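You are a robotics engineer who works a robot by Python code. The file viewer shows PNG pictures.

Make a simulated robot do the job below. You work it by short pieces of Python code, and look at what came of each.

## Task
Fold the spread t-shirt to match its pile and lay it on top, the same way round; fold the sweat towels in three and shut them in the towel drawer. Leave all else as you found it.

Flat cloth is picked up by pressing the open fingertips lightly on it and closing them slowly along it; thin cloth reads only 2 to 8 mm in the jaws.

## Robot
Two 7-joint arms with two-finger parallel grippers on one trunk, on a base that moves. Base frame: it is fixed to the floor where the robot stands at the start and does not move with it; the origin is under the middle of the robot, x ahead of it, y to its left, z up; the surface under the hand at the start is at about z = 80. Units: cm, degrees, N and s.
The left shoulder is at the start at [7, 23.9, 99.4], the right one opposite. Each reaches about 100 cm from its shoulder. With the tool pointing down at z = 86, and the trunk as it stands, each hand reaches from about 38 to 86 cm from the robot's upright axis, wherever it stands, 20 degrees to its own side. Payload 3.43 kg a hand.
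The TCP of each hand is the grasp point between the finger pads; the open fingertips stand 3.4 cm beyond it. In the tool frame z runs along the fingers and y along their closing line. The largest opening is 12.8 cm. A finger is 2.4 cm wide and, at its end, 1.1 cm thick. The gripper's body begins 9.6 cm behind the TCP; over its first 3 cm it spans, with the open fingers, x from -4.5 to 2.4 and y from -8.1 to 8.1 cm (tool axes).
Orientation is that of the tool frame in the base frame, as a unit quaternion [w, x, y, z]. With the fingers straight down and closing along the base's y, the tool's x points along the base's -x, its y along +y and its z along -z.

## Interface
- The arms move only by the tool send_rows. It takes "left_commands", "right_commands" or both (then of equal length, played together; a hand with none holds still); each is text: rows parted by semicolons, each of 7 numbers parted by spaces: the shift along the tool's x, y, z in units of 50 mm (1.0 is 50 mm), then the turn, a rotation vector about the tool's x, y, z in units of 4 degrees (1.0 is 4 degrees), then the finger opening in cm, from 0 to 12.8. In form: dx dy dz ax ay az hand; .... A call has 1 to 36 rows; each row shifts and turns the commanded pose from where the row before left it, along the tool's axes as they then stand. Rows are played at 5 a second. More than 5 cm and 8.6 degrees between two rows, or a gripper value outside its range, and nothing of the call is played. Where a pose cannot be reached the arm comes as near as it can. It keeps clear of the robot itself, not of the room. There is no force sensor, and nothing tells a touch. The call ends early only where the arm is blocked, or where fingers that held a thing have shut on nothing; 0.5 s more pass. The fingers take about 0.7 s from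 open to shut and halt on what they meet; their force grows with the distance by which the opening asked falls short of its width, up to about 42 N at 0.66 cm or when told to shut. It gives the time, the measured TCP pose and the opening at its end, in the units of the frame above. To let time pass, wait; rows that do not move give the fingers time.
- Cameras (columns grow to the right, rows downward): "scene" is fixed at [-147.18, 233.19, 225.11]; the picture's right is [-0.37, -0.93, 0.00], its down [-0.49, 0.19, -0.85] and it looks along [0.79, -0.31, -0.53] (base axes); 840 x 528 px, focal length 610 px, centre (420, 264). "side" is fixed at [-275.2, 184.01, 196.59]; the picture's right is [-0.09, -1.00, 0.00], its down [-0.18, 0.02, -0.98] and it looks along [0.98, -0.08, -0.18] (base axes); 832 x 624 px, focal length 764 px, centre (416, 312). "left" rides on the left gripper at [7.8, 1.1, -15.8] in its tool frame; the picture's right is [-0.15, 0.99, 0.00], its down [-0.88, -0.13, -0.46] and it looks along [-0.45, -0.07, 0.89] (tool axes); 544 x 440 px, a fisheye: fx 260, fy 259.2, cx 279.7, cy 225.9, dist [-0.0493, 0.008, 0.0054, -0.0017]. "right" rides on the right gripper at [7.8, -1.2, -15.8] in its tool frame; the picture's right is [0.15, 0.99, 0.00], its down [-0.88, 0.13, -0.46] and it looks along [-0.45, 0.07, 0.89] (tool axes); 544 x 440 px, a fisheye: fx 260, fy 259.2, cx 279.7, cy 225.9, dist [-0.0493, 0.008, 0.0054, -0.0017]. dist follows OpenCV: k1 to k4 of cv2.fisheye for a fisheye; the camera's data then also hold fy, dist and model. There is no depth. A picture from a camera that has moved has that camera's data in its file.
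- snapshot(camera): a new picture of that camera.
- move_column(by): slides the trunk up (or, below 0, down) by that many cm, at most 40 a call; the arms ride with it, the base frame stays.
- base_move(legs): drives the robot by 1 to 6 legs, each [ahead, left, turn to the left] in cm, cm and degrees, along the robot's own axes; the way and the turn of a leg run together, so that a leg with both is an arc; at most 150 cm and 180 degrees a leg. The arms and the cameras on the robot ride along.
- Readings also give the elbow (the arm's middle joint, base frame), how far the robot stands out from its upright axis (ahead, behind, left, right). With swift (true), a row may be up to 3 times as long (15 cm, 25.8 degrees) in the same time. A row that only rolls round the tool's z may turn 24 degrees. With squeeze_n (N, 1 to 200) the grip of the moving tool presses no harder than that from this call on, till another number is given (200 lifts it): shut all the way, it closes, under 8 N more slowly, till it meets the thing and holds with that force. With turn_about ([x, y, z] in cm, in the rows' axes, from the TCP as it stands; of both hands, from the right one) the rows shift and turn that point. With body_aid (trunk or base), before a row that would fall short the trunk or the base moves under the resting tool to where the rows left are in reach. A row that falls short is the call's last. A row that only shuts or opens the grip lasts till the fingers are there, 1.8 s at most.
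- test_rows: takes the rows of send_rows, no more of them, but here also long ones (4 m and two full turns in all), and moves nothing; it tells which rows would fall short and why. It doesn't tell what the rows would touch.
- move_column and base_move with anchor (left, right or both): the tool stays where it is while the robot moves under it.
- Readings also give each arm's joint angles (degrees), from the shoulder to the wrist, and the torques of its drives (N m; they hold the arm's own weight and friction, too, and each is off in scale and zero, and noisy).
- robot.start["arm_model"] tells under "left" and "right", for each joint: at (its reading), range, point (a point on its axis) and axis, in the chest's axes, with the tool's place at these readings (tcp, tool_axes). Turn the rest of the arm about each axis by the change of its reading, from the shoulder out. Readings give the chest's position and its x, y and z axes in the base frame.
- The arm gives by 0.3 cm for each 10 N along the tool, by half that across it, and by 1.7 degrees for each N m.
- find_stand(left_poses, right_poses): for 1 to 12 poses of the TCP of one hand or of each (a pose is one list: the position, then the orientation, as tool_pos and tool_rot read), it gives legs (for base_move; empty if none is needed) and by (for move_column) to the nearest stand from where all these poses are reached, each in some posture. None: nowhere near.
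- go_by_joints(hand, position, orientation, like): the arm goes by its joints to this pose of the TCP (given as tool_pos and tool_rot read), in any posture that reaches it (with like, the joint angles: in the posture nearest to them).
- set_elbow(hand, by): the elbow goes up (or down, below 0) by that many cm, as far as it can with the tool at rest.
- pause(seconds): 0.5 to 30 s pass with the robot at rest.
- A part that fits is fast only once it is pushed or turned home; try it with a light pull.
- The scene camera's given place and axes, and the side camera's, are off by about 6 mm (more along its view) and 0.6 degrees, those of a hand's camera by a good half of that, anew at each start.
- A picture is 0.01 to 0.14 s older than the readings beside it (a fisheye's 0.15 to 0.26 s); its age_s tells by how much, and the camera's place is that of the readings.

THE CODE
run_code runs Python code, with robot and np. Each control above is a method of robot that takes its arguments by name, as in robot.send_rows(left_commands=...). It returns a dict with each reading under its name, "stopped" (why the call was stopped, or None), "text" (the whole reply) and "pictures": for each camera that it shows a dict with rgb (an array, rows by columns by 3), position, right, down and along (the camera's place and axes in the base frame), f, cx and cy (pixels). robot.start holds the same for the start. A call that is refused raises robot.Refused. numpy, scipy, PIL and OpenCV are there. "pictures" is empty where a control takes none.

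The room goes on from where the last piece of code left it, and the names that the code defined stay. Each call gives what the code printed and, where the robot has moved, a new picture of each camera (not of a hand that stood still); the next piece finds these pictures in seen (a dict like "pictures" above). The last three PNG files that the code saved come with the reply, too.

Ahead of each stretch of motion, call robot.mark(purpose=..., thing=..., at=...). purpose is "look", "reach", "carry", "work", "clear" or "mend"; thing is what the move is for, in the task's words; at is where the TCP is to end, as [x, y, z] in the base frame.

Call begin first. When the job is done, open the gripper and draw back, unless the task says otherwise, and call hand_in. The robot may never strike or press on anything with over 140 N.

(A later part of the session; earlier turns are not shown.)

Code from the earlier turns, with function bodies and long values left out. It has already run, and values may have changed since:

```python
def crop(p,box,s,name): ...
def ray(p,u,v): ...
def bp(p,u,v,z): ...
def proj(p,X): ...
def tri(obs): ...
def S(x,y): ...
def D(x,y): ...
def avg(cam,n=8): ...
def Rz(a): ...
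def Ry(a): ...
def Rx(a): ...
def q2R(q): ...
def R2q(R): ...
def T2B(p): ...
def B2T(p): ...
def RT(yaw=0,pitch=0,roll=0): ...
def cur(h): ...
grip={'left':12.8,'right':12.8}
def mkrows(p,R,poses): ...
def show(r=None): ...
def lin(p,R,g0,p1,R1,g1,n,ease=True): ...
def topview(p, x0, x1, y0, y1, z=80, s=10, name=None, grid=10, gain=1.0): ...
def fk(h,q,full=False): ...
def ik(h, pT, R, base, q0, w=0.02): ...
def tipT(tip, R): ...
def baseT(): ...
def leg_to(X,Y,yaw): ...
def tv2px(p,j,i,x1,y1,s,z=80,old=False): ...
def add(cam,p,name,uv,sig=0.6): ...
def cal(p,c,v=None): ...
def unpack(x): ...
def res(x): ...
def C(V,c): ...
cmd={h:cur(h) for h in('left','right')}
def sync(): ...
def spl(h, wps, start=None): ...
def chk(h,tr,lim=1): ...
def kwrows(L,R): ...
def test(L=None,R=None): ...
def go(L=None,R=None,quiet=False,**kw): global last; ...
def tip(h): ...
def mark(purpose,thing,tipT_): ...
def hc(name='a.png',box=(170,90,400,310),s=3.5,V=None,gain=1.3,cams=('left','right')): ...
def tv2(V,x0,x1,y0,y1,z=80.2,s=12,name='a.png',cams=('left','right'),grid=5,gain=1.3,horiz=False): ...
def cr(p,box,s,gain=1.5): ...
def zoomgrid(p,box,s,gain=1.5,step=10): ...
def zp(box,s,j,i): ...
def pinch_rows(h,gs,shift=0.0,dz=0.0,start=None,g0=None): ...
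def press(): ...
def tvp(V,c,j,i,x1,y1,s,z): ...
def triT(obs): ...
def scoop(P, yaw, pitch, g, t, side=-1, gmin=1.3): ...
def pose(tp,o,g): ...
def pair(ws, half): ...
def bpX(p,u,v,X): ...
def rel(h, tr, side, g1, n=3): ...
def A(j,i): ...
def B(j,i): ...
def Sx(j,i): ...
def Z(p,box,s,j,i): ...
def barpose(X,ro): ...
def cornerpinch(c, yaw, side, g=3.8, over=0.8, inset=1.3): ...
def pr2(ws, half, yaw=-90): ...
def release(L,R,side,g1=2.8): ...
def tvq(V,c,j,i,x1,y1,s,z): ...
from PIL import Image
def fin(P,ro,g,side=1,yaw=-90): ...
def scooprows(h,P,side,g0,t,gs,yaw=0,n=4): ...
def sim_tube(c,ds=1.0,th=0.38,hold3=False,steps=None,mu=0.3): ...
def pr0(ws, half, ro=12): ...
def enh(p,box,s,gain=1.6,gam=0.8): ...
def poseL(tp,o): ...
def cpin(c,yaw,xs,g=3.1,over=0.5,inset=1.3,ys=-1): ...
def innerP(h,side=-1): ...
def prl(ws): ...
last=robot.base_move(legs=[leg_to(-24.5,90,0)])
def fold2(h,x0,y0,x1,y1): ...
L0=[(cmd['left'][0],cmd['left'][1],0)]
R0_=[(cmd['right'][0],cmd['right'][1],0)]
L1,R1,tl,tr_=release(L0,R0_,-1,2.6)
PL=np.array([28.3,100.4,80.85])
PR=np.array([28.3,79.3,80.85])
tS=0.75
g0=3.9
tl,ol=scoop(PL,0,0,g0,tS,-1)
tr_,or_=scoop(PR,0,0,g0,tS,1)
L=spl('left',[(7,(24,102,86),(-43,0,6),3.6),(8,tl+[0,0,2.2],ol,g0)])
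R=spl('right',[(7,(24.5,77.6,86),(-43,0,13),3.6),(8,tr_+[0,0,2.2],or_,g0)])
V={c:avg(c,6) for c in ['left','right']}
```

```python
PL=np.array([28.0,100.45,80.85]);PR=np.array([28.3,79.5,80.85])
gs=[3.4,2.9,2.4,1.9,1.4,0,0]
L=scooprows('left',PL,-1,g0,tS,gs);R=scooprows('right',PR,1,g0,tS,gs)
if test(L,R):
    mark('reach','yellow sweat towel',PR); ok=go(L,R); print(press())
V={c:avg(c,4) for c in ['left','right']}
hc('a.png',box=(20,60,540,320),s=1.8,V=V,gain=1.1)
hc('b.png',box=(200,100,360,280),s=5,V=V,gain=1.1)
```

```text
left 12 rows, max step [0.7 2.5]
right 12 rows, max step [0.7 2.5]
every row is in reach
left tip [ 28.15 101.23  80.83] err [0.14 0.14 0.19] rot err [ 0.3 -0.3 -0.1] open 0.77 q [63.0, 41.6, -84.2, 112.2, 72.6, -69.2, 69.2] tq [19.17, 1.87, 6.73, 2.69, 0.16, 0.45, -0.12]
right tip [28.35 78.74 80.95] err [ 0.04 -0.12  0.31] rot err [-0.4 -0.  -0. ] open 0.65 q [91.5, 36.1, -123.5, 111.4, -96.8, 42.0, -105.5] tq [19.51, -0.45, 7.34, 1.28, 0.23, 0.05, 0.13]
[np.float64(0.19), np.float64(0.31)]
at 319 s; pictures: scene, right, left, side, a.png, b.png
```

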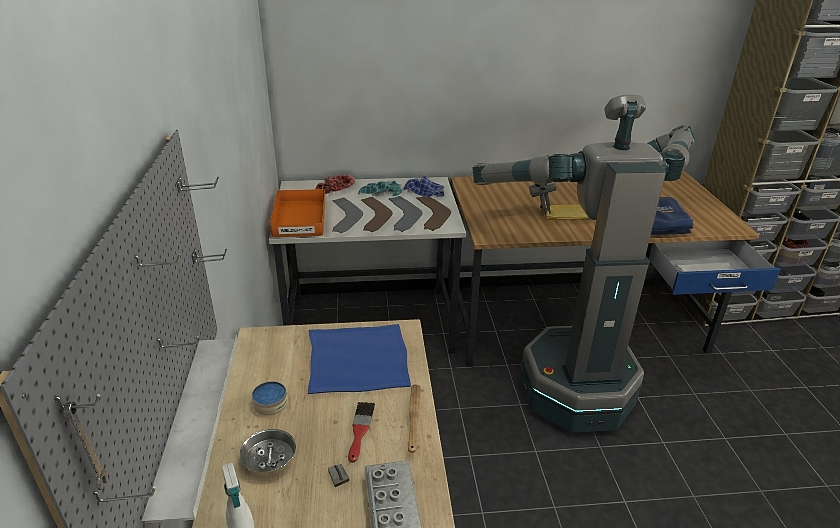

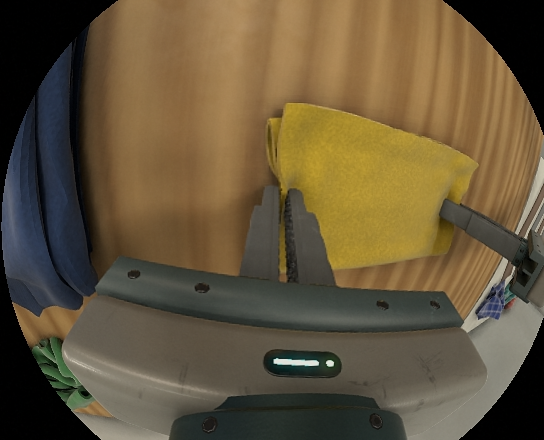

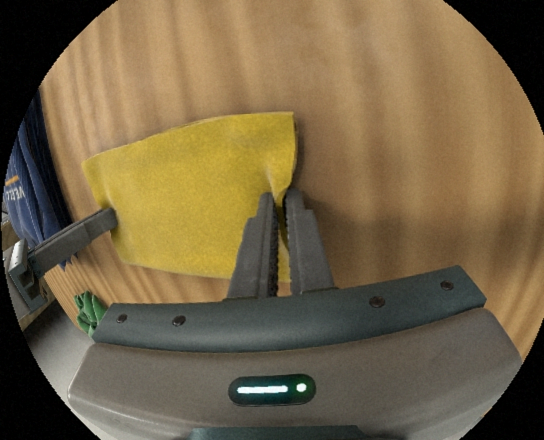

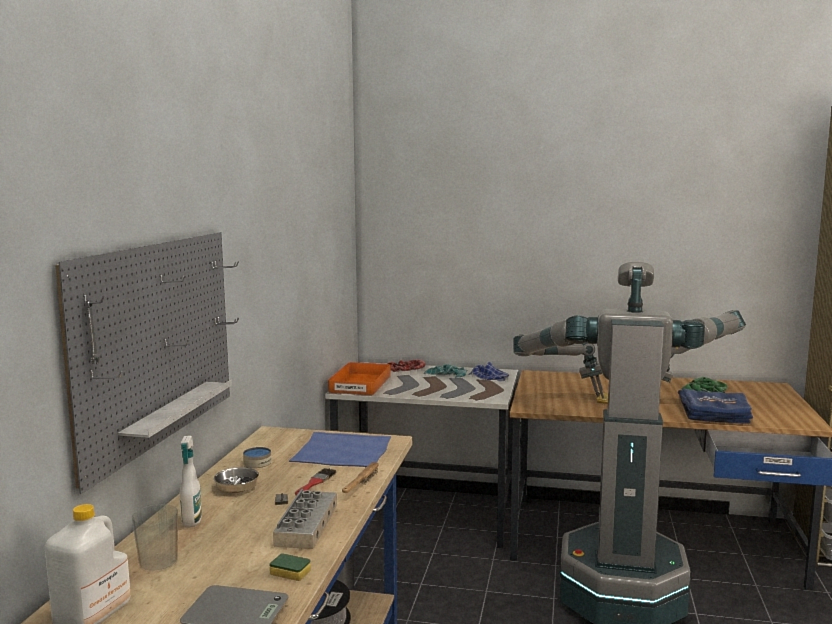

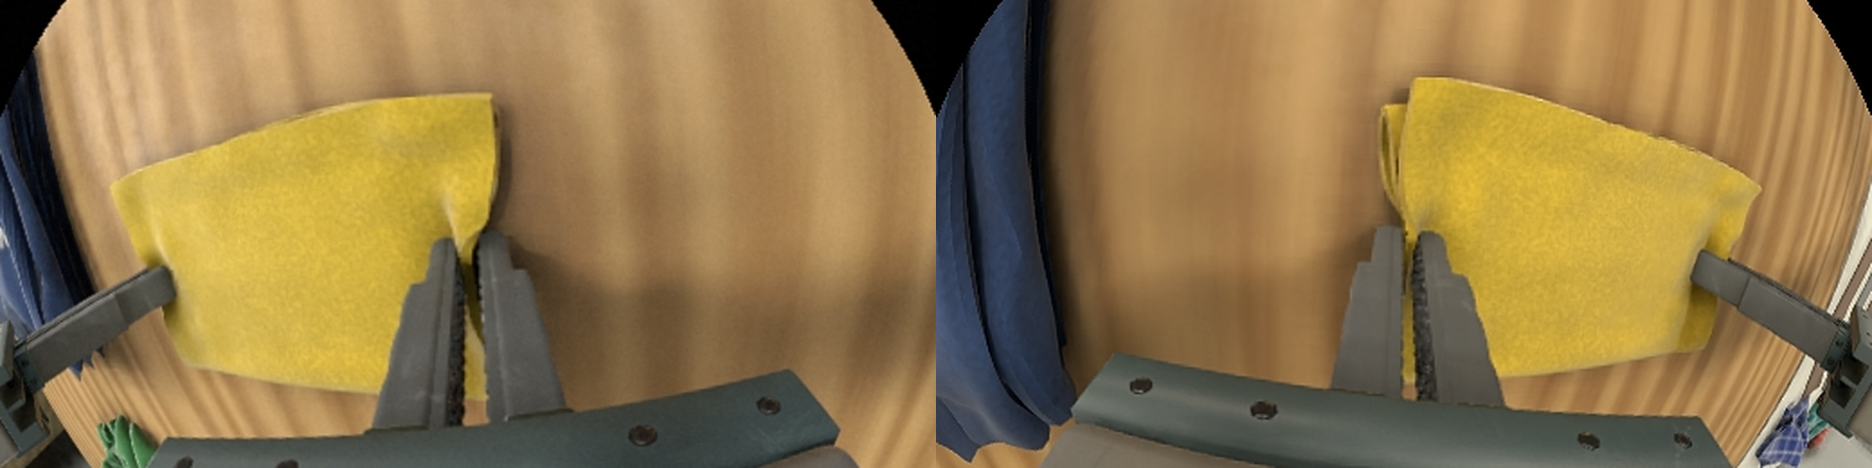

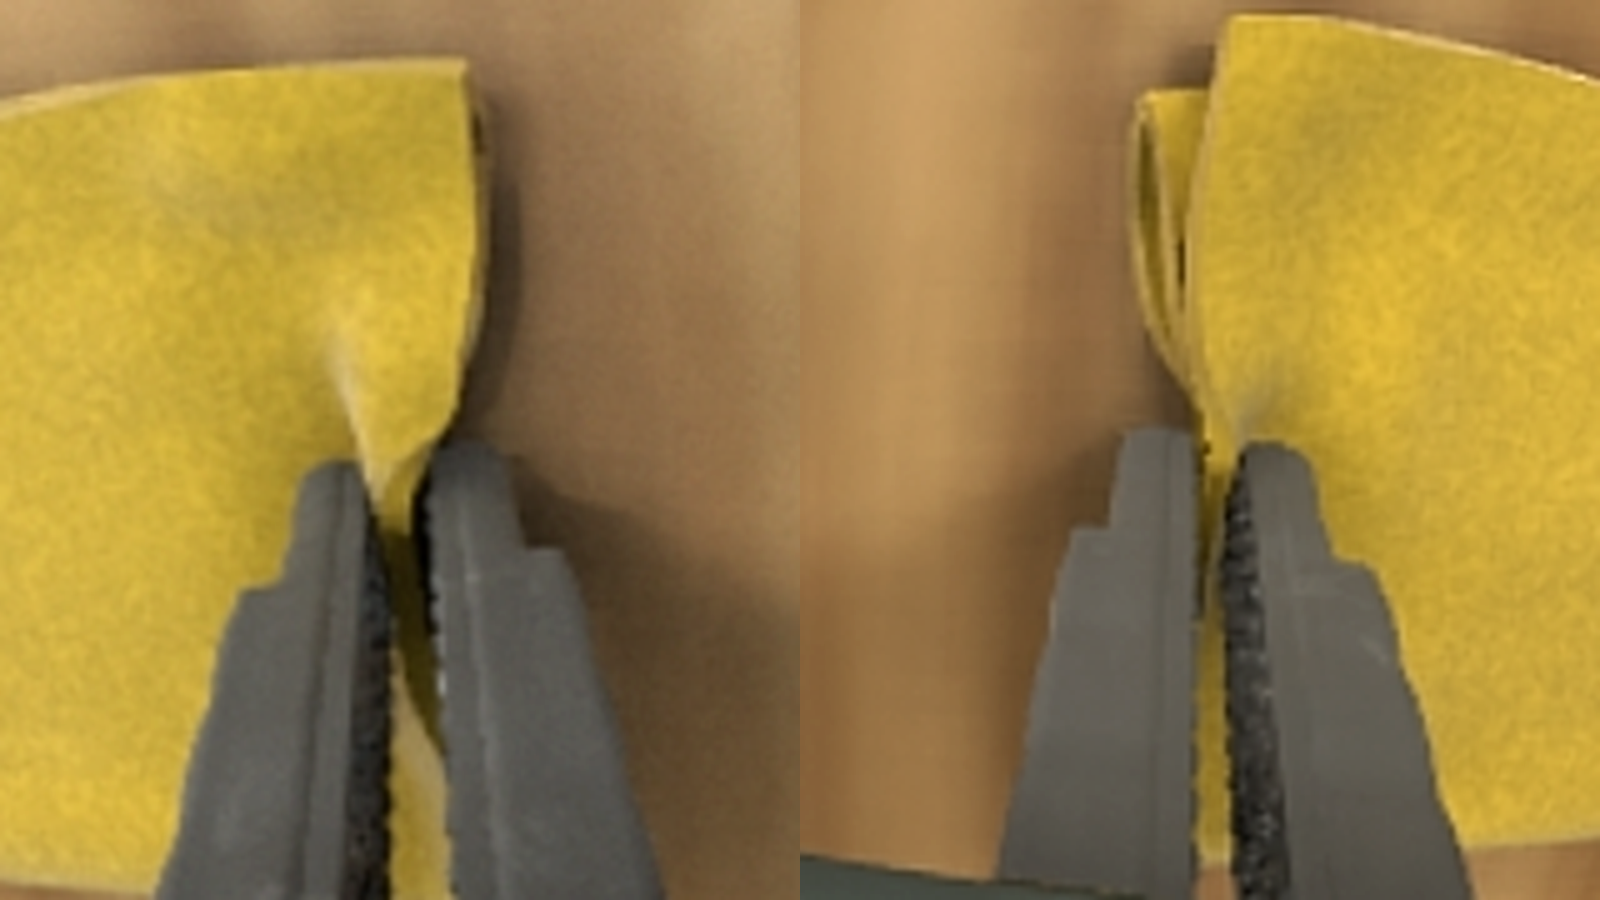

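```python
L=spl('left',[(7,(28.0,101.4,89),(0,0,-17),0)]);R=spl('right',[(7,(28.2,78.6,89),(0,0,17),0)])
mark('carry','yellow sweat towel',(-12.5,18,68)); go(L,R)
V={c:avg(c,6) for c in ['left','right','scene','side']}
hc('a.png',box=(20,60,540,320),s=1.8,V=V,gain=1.1)
hc('b.png',box=(200,100,360,280),s=5,V=V,gain=1.1)
Image.fromarray(np.hstack([cr(V['scene'],(520,175,600,235),10,1.3),cr(V['side'],(570,355,650,415),10,1.3)])).save('c.png')
```

```text
left tip [ 28.05 101.45  88.9 ] err [ 0.05  0.08 -0.11] rot err [-0.4  0.1 -0.1] open 0.74 q [70.2, 42.9, -81.6, 117.4, 79.5, -75.2, 72.9] tq [23.55, 2.32, 9.24, 1.91, 0.07, 0.25, -0.13]
right tip [28.11 78.62 88.91] err [-0.07  0.01 -0.09] rot err [0.3 0.2 0.1] open 0.41 q [100.2, 37.9, -121.9, 116.6, -89.0, 46.8, -106.1] tq [24.3, -0.69, 9.6, -0.04, 0.0, -0.18, 0.1]
at 321 s; pictures: scene, right, left, side, a.png, b.png, c.png
```

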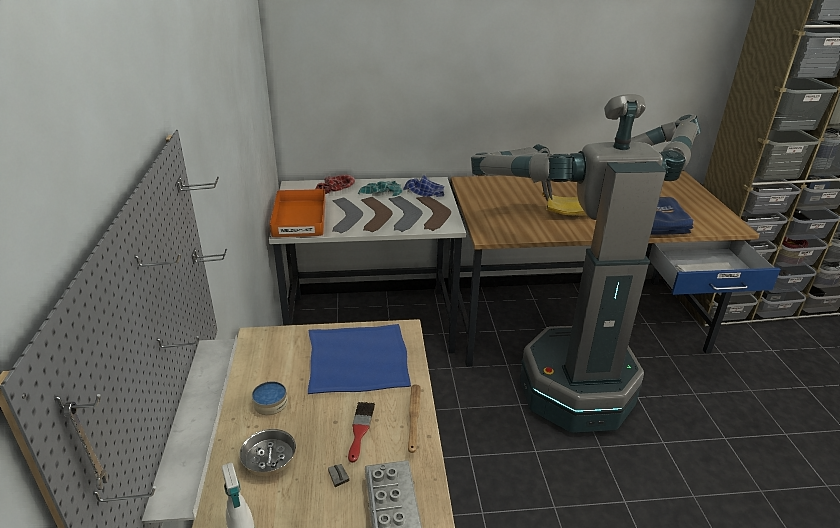

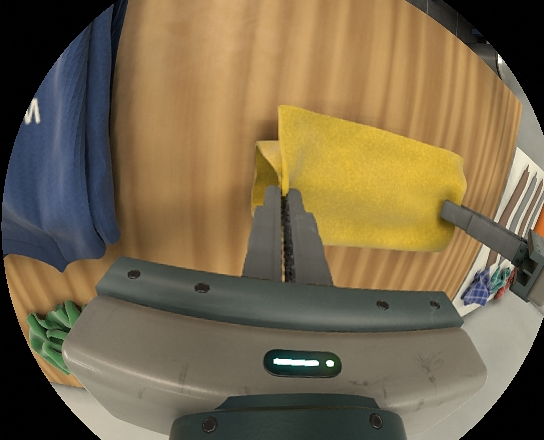

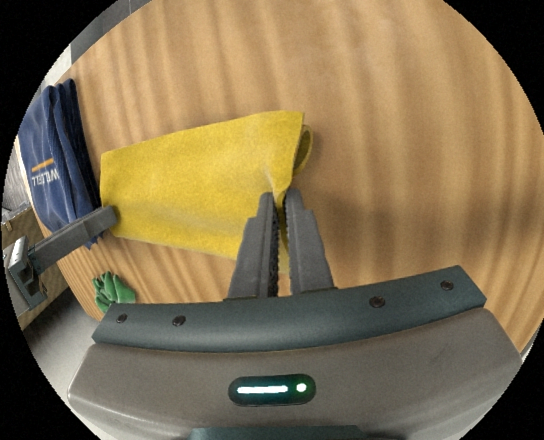

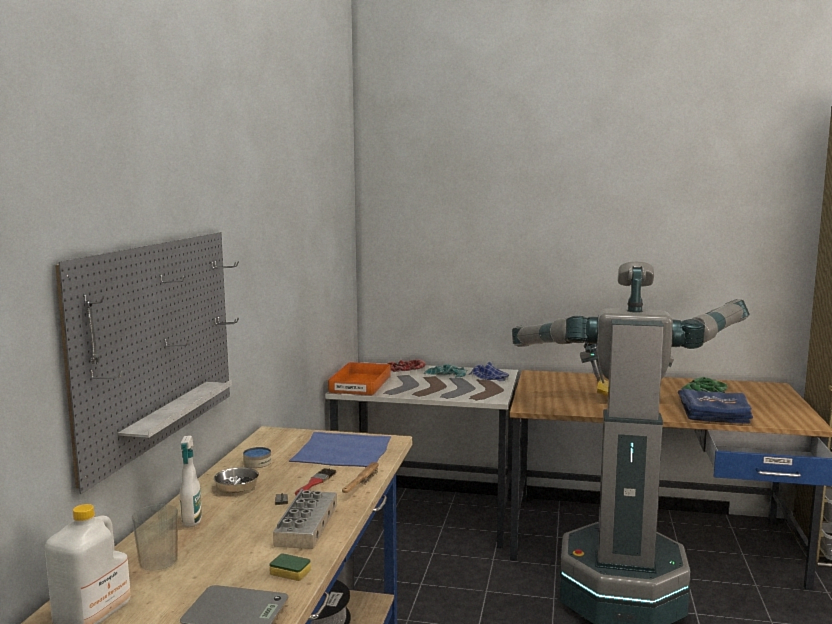

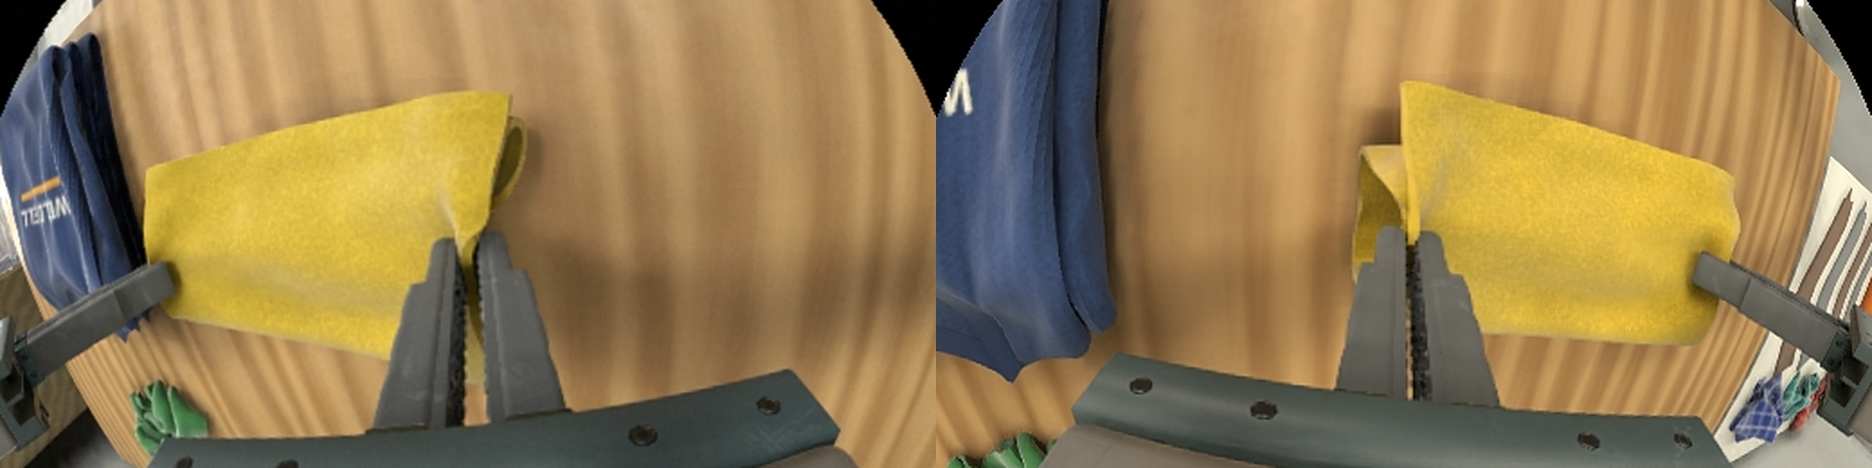

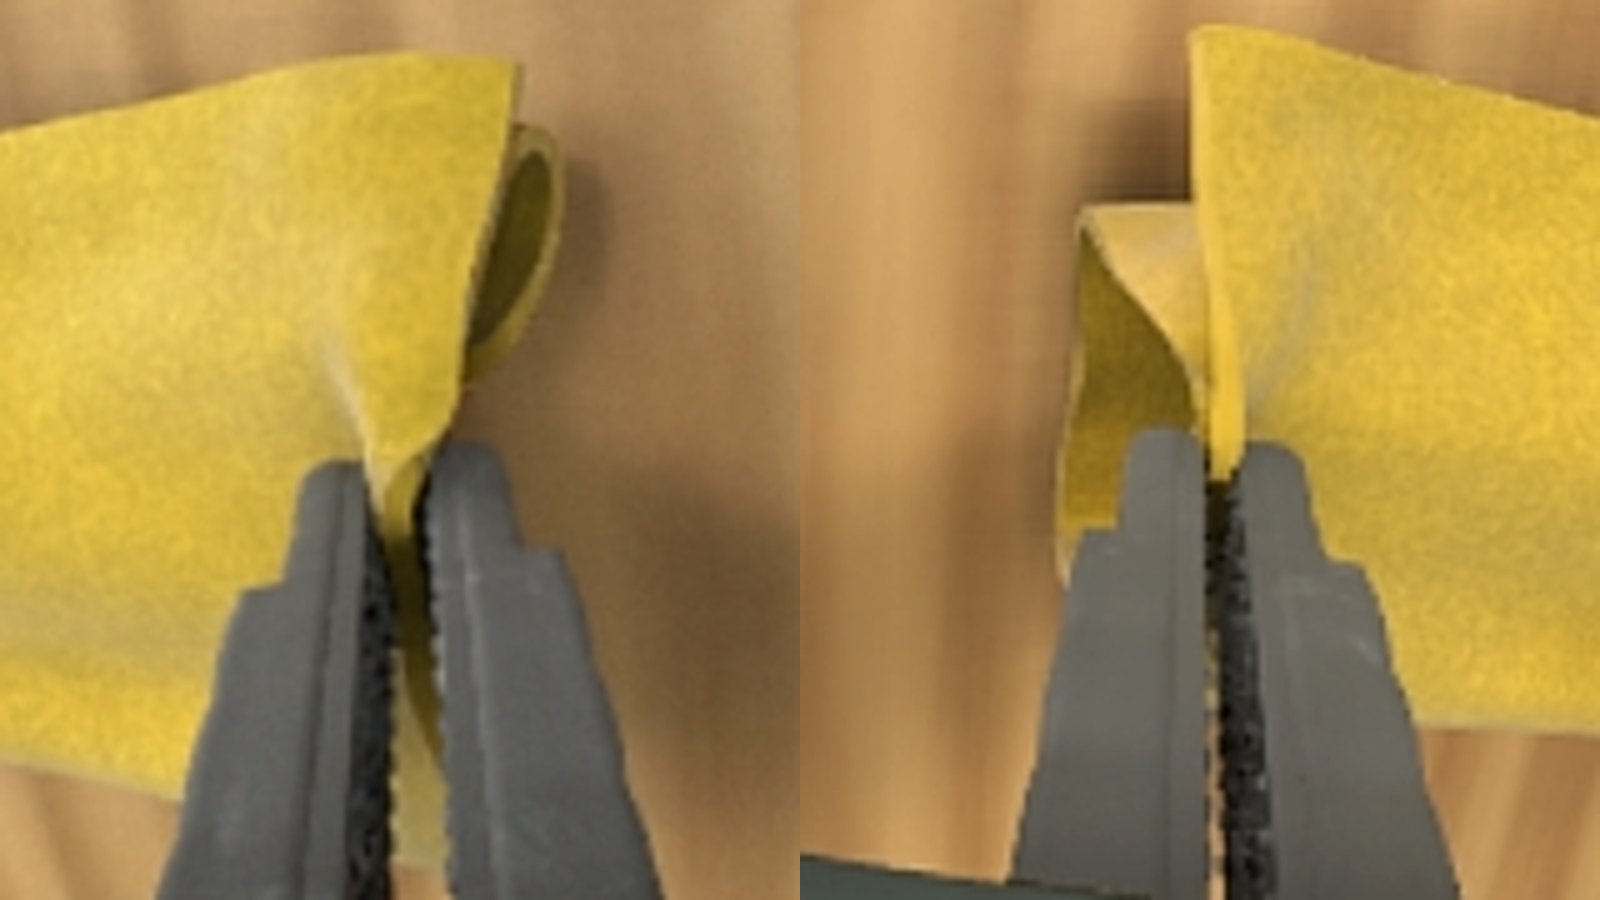

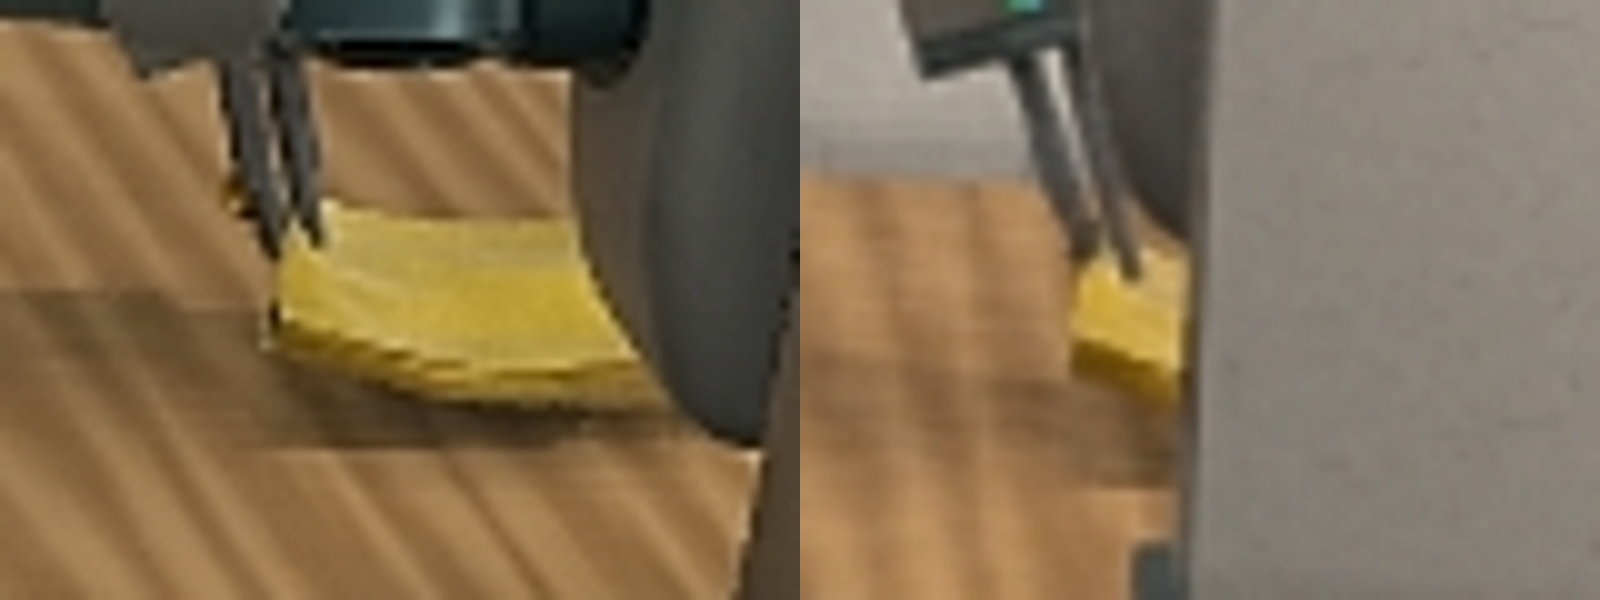

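```python
L=spl('left',[(8,(26,101.45,104),(0,0,-14),0)]);R=spl('right',[(8,(26,78.55,104),(0,0,14),0)])
if test(L,R):
    go(L,R)
    if min(last['left_opening'],last['right_opening'])>0.25:
        last=robot.base_move(legs=[leg_to(-57,36,0)]); sync(); show()
V={c:avg(c,6) for c in ['left','right','scene','side']}
hc('a.png',box=(20,20,540,320),s=1.8,V=V,gain=1.1)
Image.fromarray(np.hstack([cr(V['scene'],(650,160,750,260),8,1.3),cr(V['side'],(690,340,790,440),8,1.3)])).save('c.png')
```

```text
left 8 rows, max step [2.5 0.5]
right 8 rows, max step [2.5 0.5]
every row is in reach
left tip [ 26.09 101.53 103.9 ] err [ 0.1   0.08 -0.1 ] rot err [ 0.1  0.2 -0.1] open 0.74 q [84.4, 41.3, -74.4, 122.4, 94.9, -88.6, 81.4] tq [24.8, 0.06, 8.85, 0.1, -0.05, 0.04, -0.03]
right tip [ 25.96  78.51 103.91] err [-0.03 -0.05 -0.09] rot err [0.2 0.1 0.1] open 0.4 q [115.2, 39.8, -114.3, 122.3, -73.5, 60.0, -105.4] tq [22.4, -2.1, 9.9, -1.53, -0.15, -0.04, 0.18]
left T [ -6.37  48.47 107.23] ypr [  0.8  -0.2 -13.9] open 0.74 q [84.4, 41.3, -74.3, 122.4, 94.9, -88.6, 81.4] elbT [-16.  86. 123.]
right T [ -6.21  23.85 107.25] ypr [ 0.8 -0.2 13.9] open 0.4 q [115.3, 39.6, -114.3, 122.3, -73.5, 60.2, -105.2] elbT [-17. -13. 139.]
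t 327.4 stopped None baseT [-56.3  36.1] 0.4 chest z 125.42
at 327 s; pictures: scene, right, left, side, a.png, c.png
```

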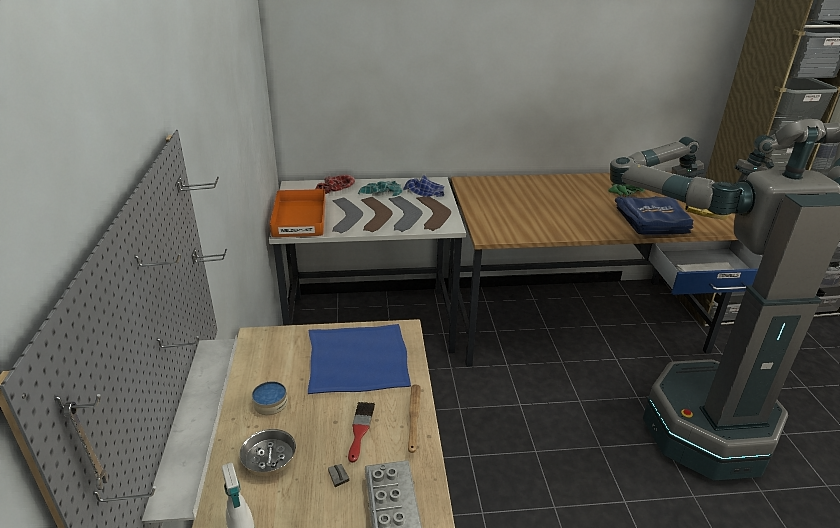

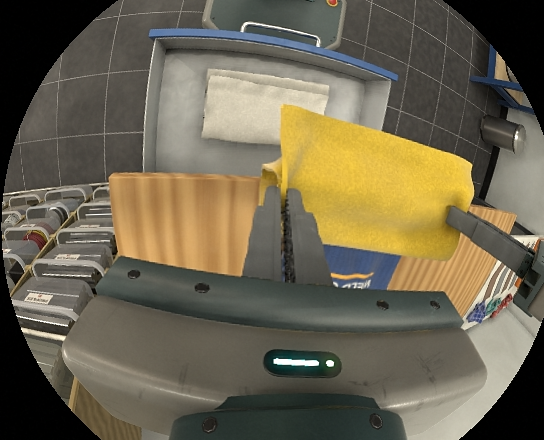

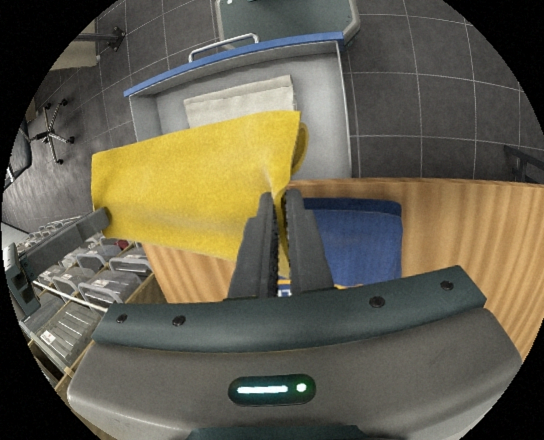

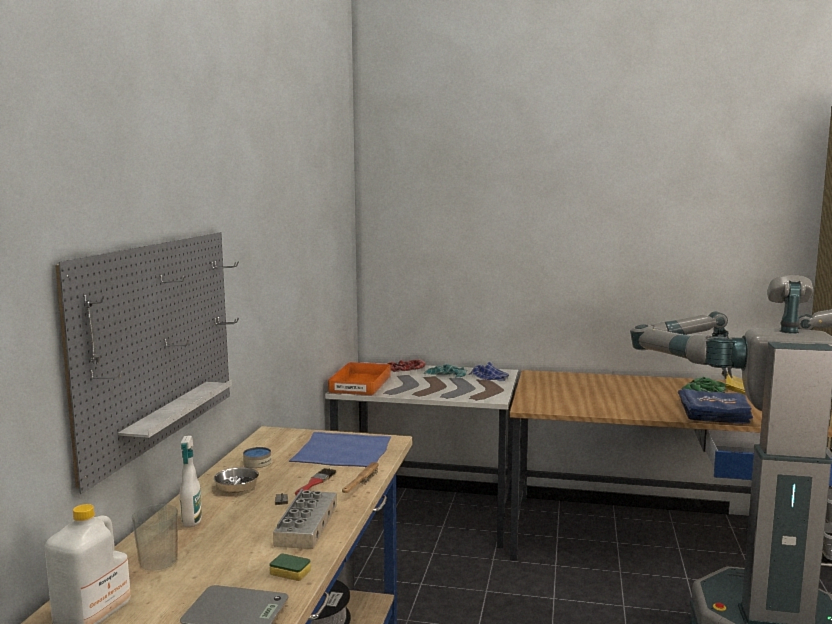

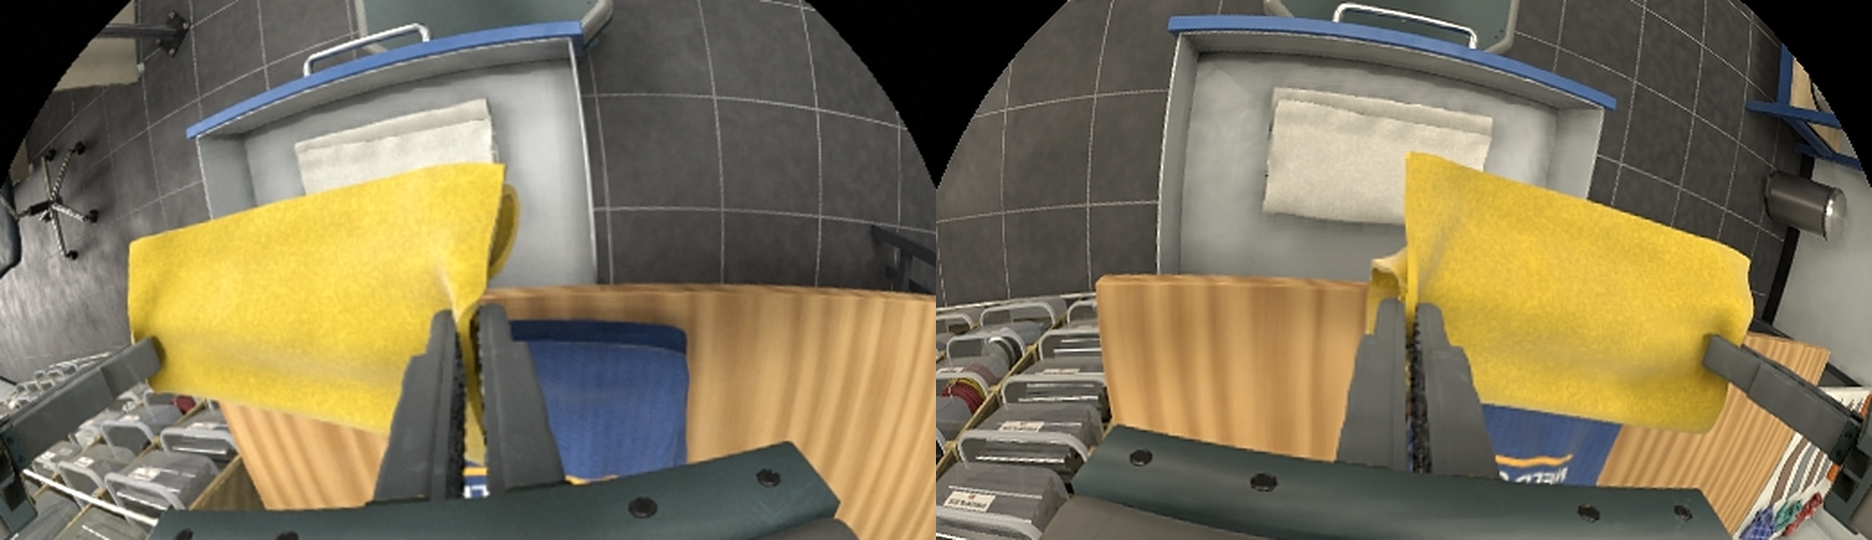

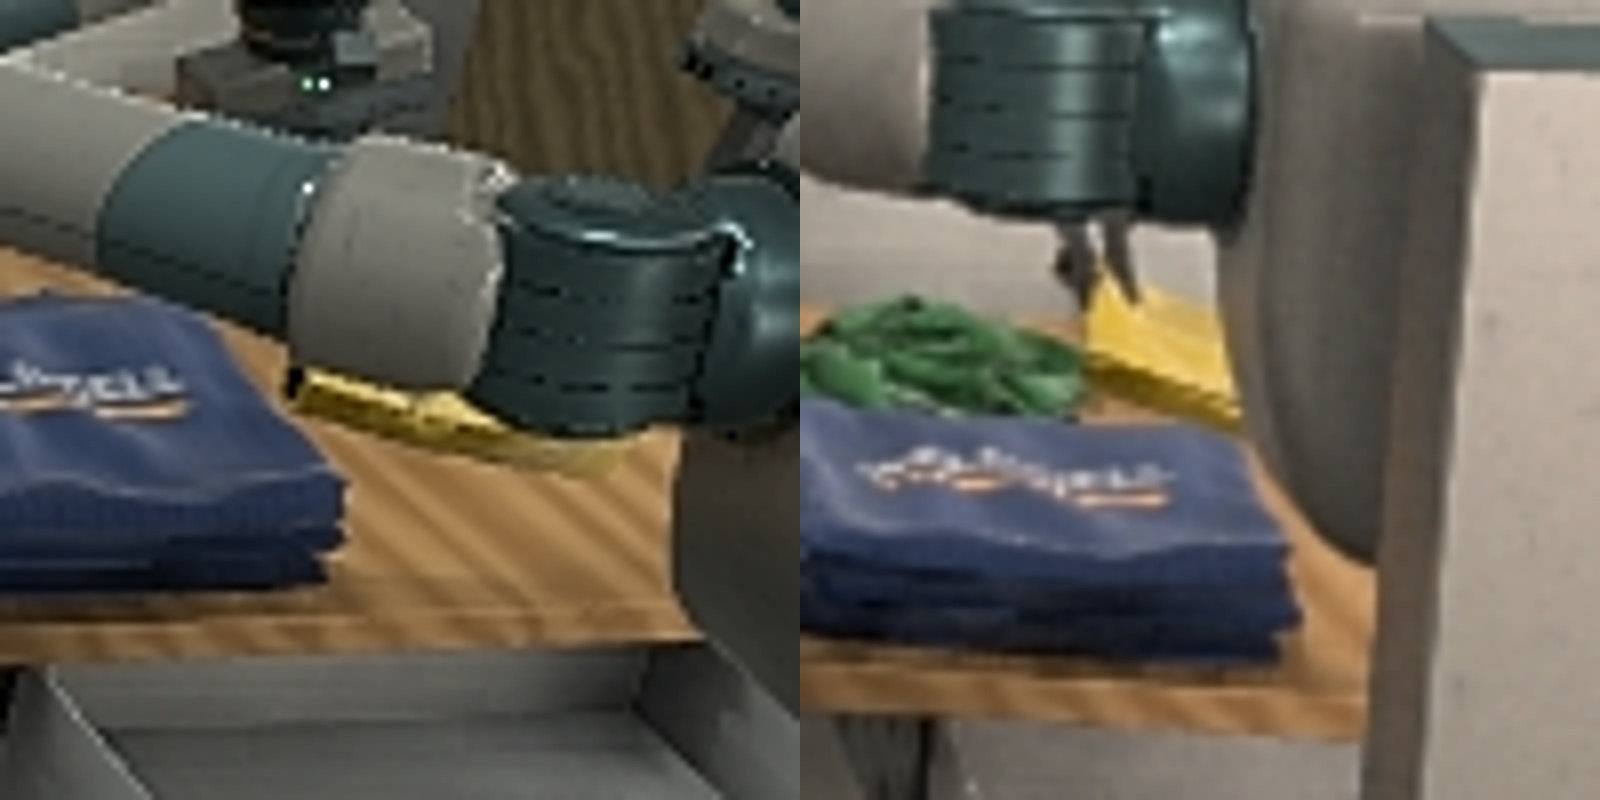

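```python
L,R=pr0([(8,(-12.3,29.7,88),0,0),(5,(-12.5,29.6,79),0,0),(7,(-12.3,29.6,72.0),3,0)],11.45)
if test(L,R):
    mark('carry','yellow sweat towel',(-12.5,18,68)); go(L,R)
V={c:avg(c,4) for c in ['left','right','scene']}
hc('a.png',box=(20,40,540,320),s=1.8,V=V,gain=1.1)
hc('b.png',box=(200,70,360,280),s=5,V=V,gain=1.1)
Image.fromarray(cr(V['scene'],(640,215,790,305),8,1.3)).save('c.png')
```

```text
left 20 rows, max step [2.8 0.6]
right 20 rows, max step [2.8 0.6]
every row is in reach
left tip [-12.32  41.09  71.99] err [-0.02  0.04 -0.01] rot err [ 0.1 -0.  -0.1] open 0.74 q [56.1, 31.7, -94.2, 116.5, 51.5, -71.9, 87.5] tq [20.47, 1.36, 7.32, 5.12, -0.2, 0.19, -0.13]
right tip [-12.33  18.16  72.  ] err [-0.02  0.   -0.  ] rot err [0.3 0.  0. ] open 0.4 q [79.3, 43.6, -125.9, 120.6, -126.6, 46.8, -88.7] tq [20.18, 3.06, 8.1, 3.6, -0.23, 0.09, 0.19]
at 332 s; pictures: scene, right, left, side, a.png, b.png, c.png
```

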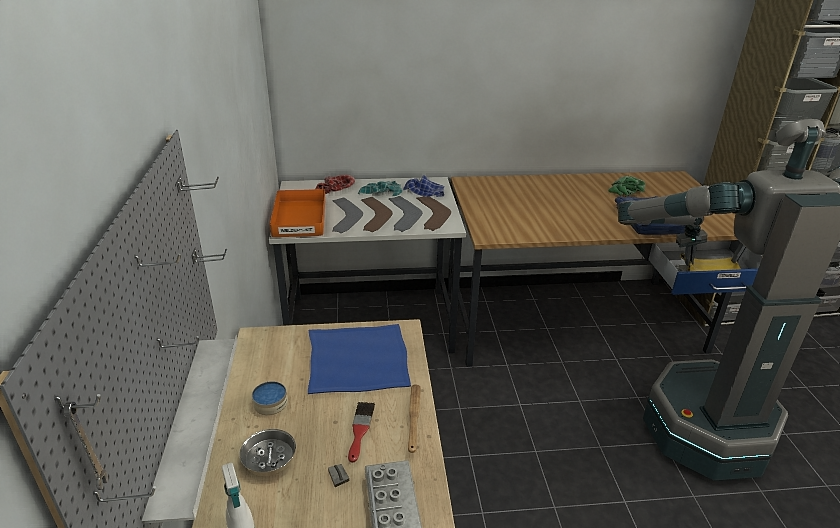

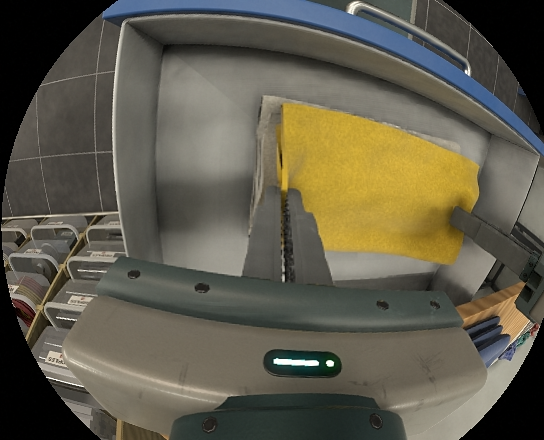

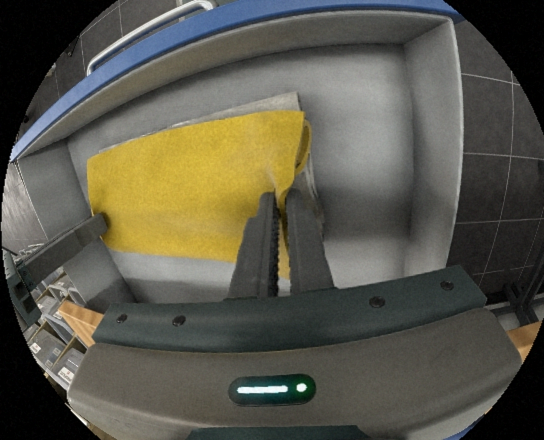

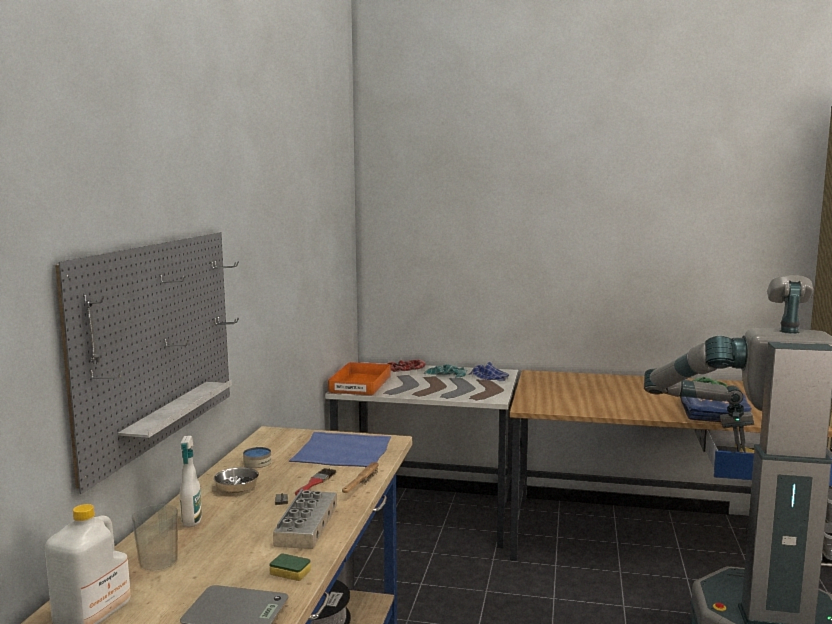

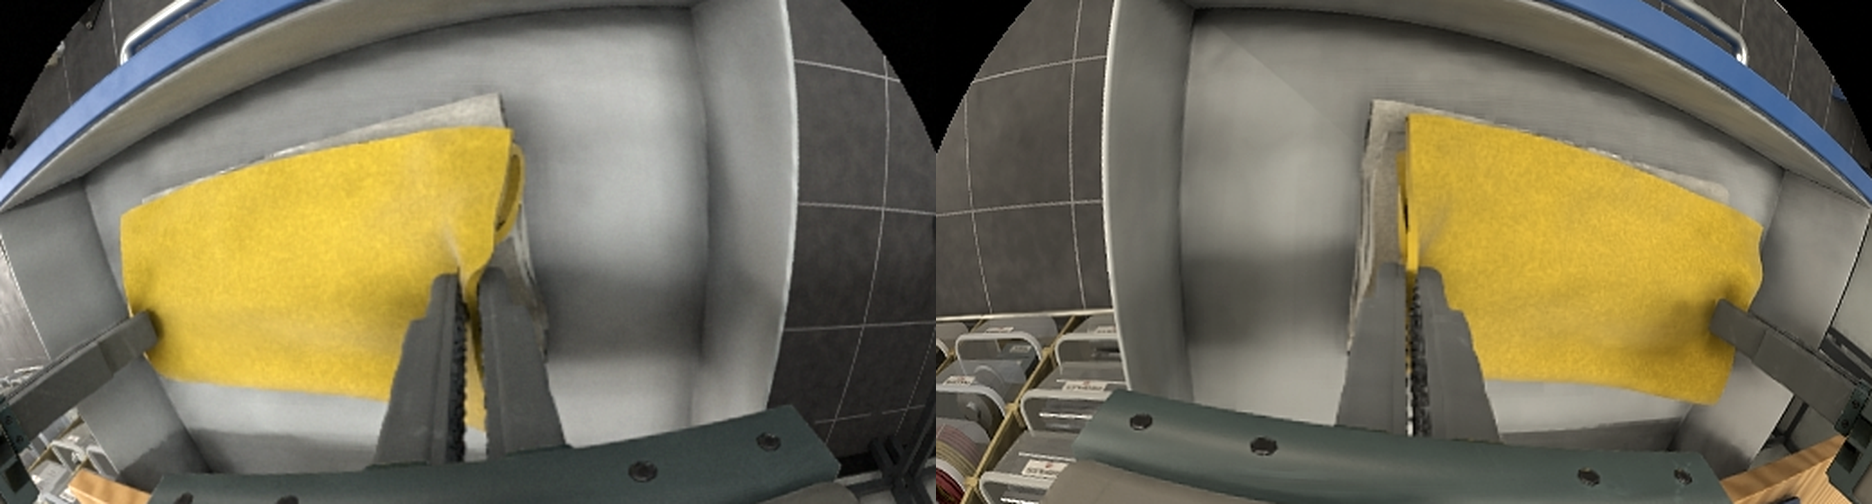

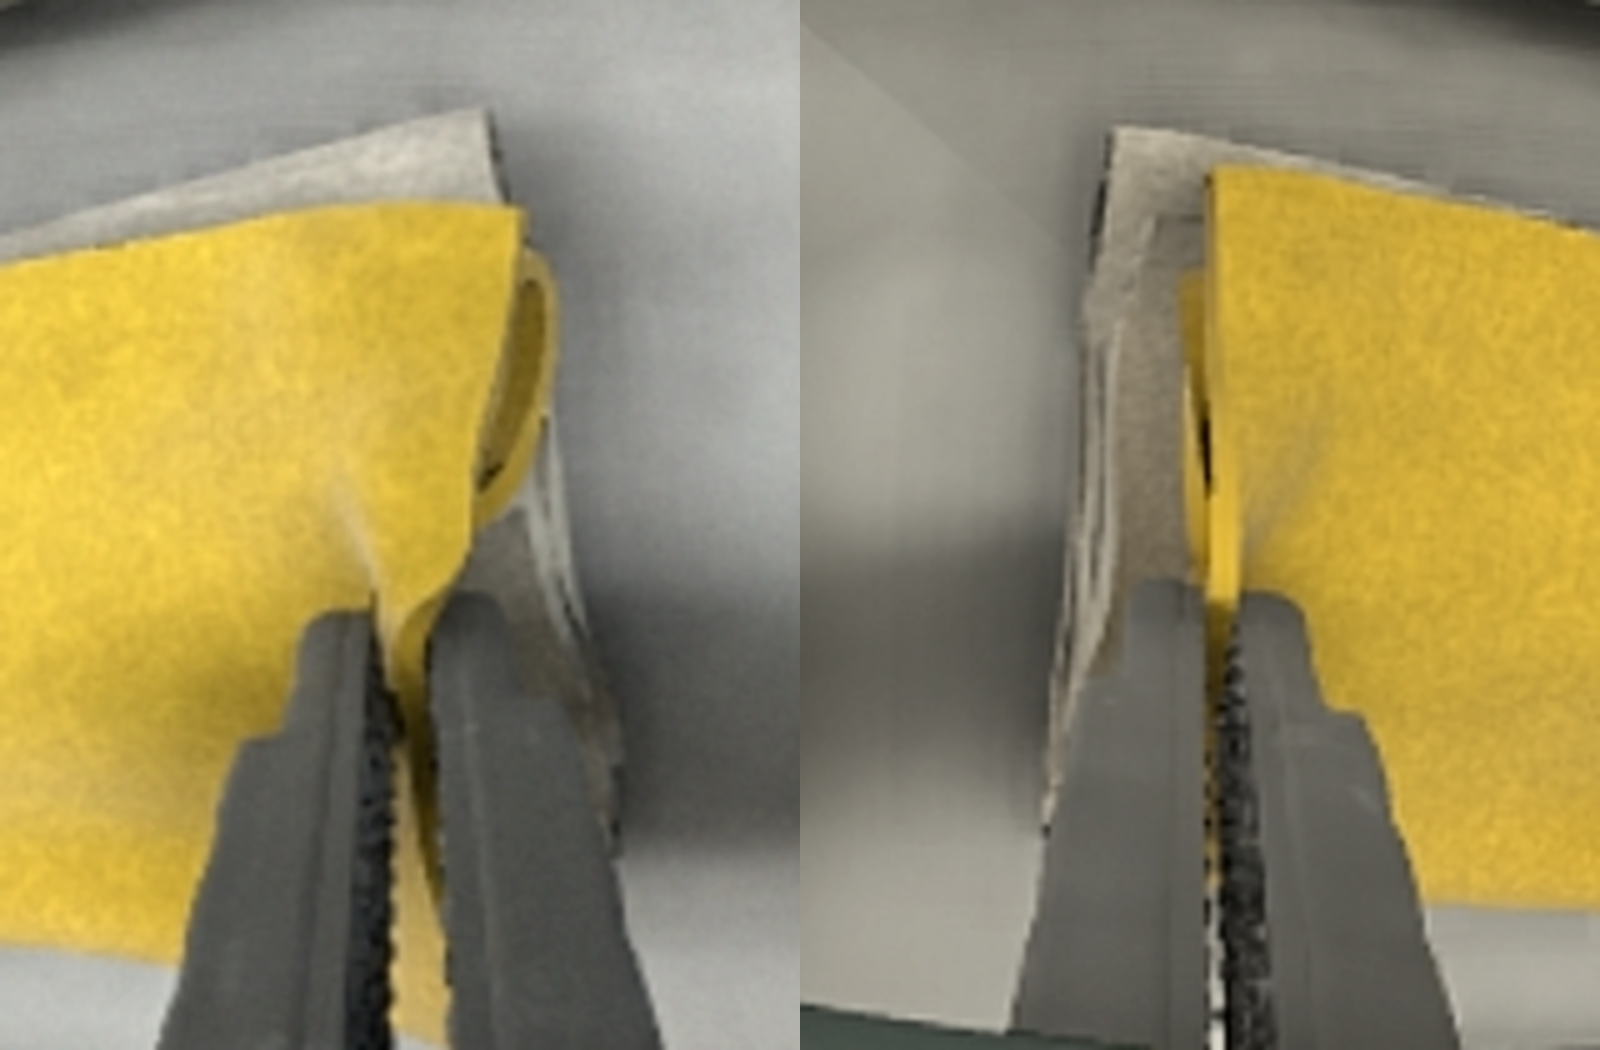

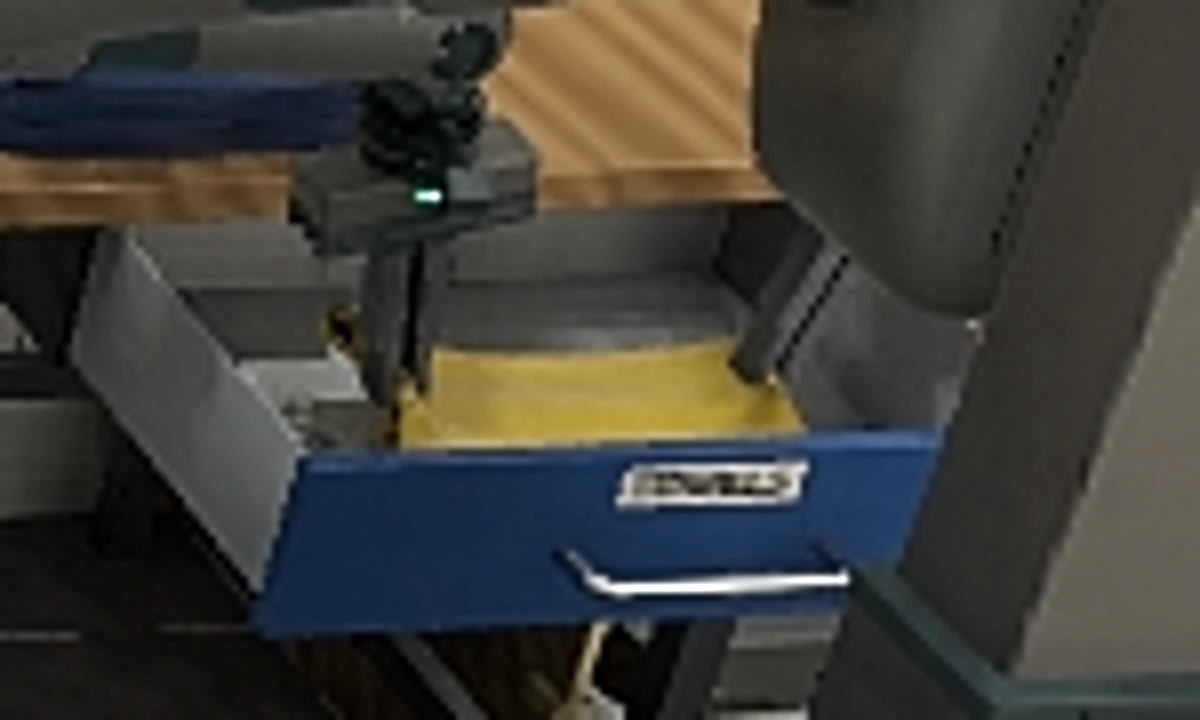

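```python
L,R=pr0([(6,(-12.5,30.7,68.3),0,0)],11.45,ro=10)
L+=rel('left',L,-1,4.0,4);R+=rel('right',R,1,3.8,4)
mark('carry','yellow sweat towel',(-12.5,19.2,68.3))
if test(L,R): go(L,R); print(press())
tl=tip('left');tr_=tip('right')
L=spl('left',[(5,tl+[0,0.3,7],(0,0,-6),4.0)]);R=spl('right',[(5,tr_+[0,-0.3,7],(0,0,6),3.8)])
mark('clear','yellow sweat towel',tr_+[0,0,7]); go(L,R)
V={c:avg(c,6) for c in ['left','right','scene']}
hc('a.png',box=(20,60,540,320),s=1.8,V=V,gain=1.1)
tv2(V,-28,3,8,52,z=67.8,s=20,name='b.png',horiz=True,gain=1.0)
hc('c.png',box=(200,80,360,270),s=5,V=V,gain=1.1)
```

```text
left 10 rows, max step [0.8 0.8]
right 10 rows, max step [0.8 0.8]
every row is in reach
left tip [-12.51  43.76  68.08] err [-0.01  0.01  0.06] rot err [-0.3  0.1  0.2] open 4.05 q [54.6, 33.0, -96.0, 111.3, 53.4, -68.5, 83.3] tq [19.82, 2.46, 6.8, 4.48, -0.06, -0.08, -0.15]
right tip [-12.53  17.8   68.05] err [-0.03  0.05  0.01] rot err [ 0.4 -0.   0.1] open 3.79 q [74.1, 41.7, -123.5, 114.2, -122.9, 47.1, -94.0] tq [20.22, 4.03, 6.96, 2.78, 0.0, 0.16, 0.06]
[np.float64(0.06), np.float64(0.01)]
left tip [-12.52  44.06  75.03] err [-0.01  0.   -0.05] rot err [-0.1  0.1  0.1] open 4.03 q [61.0, 32.2, -94.5, 118.5, 58.9, -78.7, 88.6] tq [22.37, 0.35, 7.54, 4.46, -0.04, 0.07, -0.09]
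right tip [-12.52  17.49  75.  ] err [ 0.01 -0.02 -0.05] rot err [ 0.2 -0.1  0.1] open 3.78 q [81.4, 42.4, -122.0, 122.5, -118.3, 56.8, -90.9] tq [21.47, 1.85, 8.51, 2.97, -0.05, 0.07, 0.1]
at 336 s; pictures: scene, right, left, side, a.png, b.png, c.png
```

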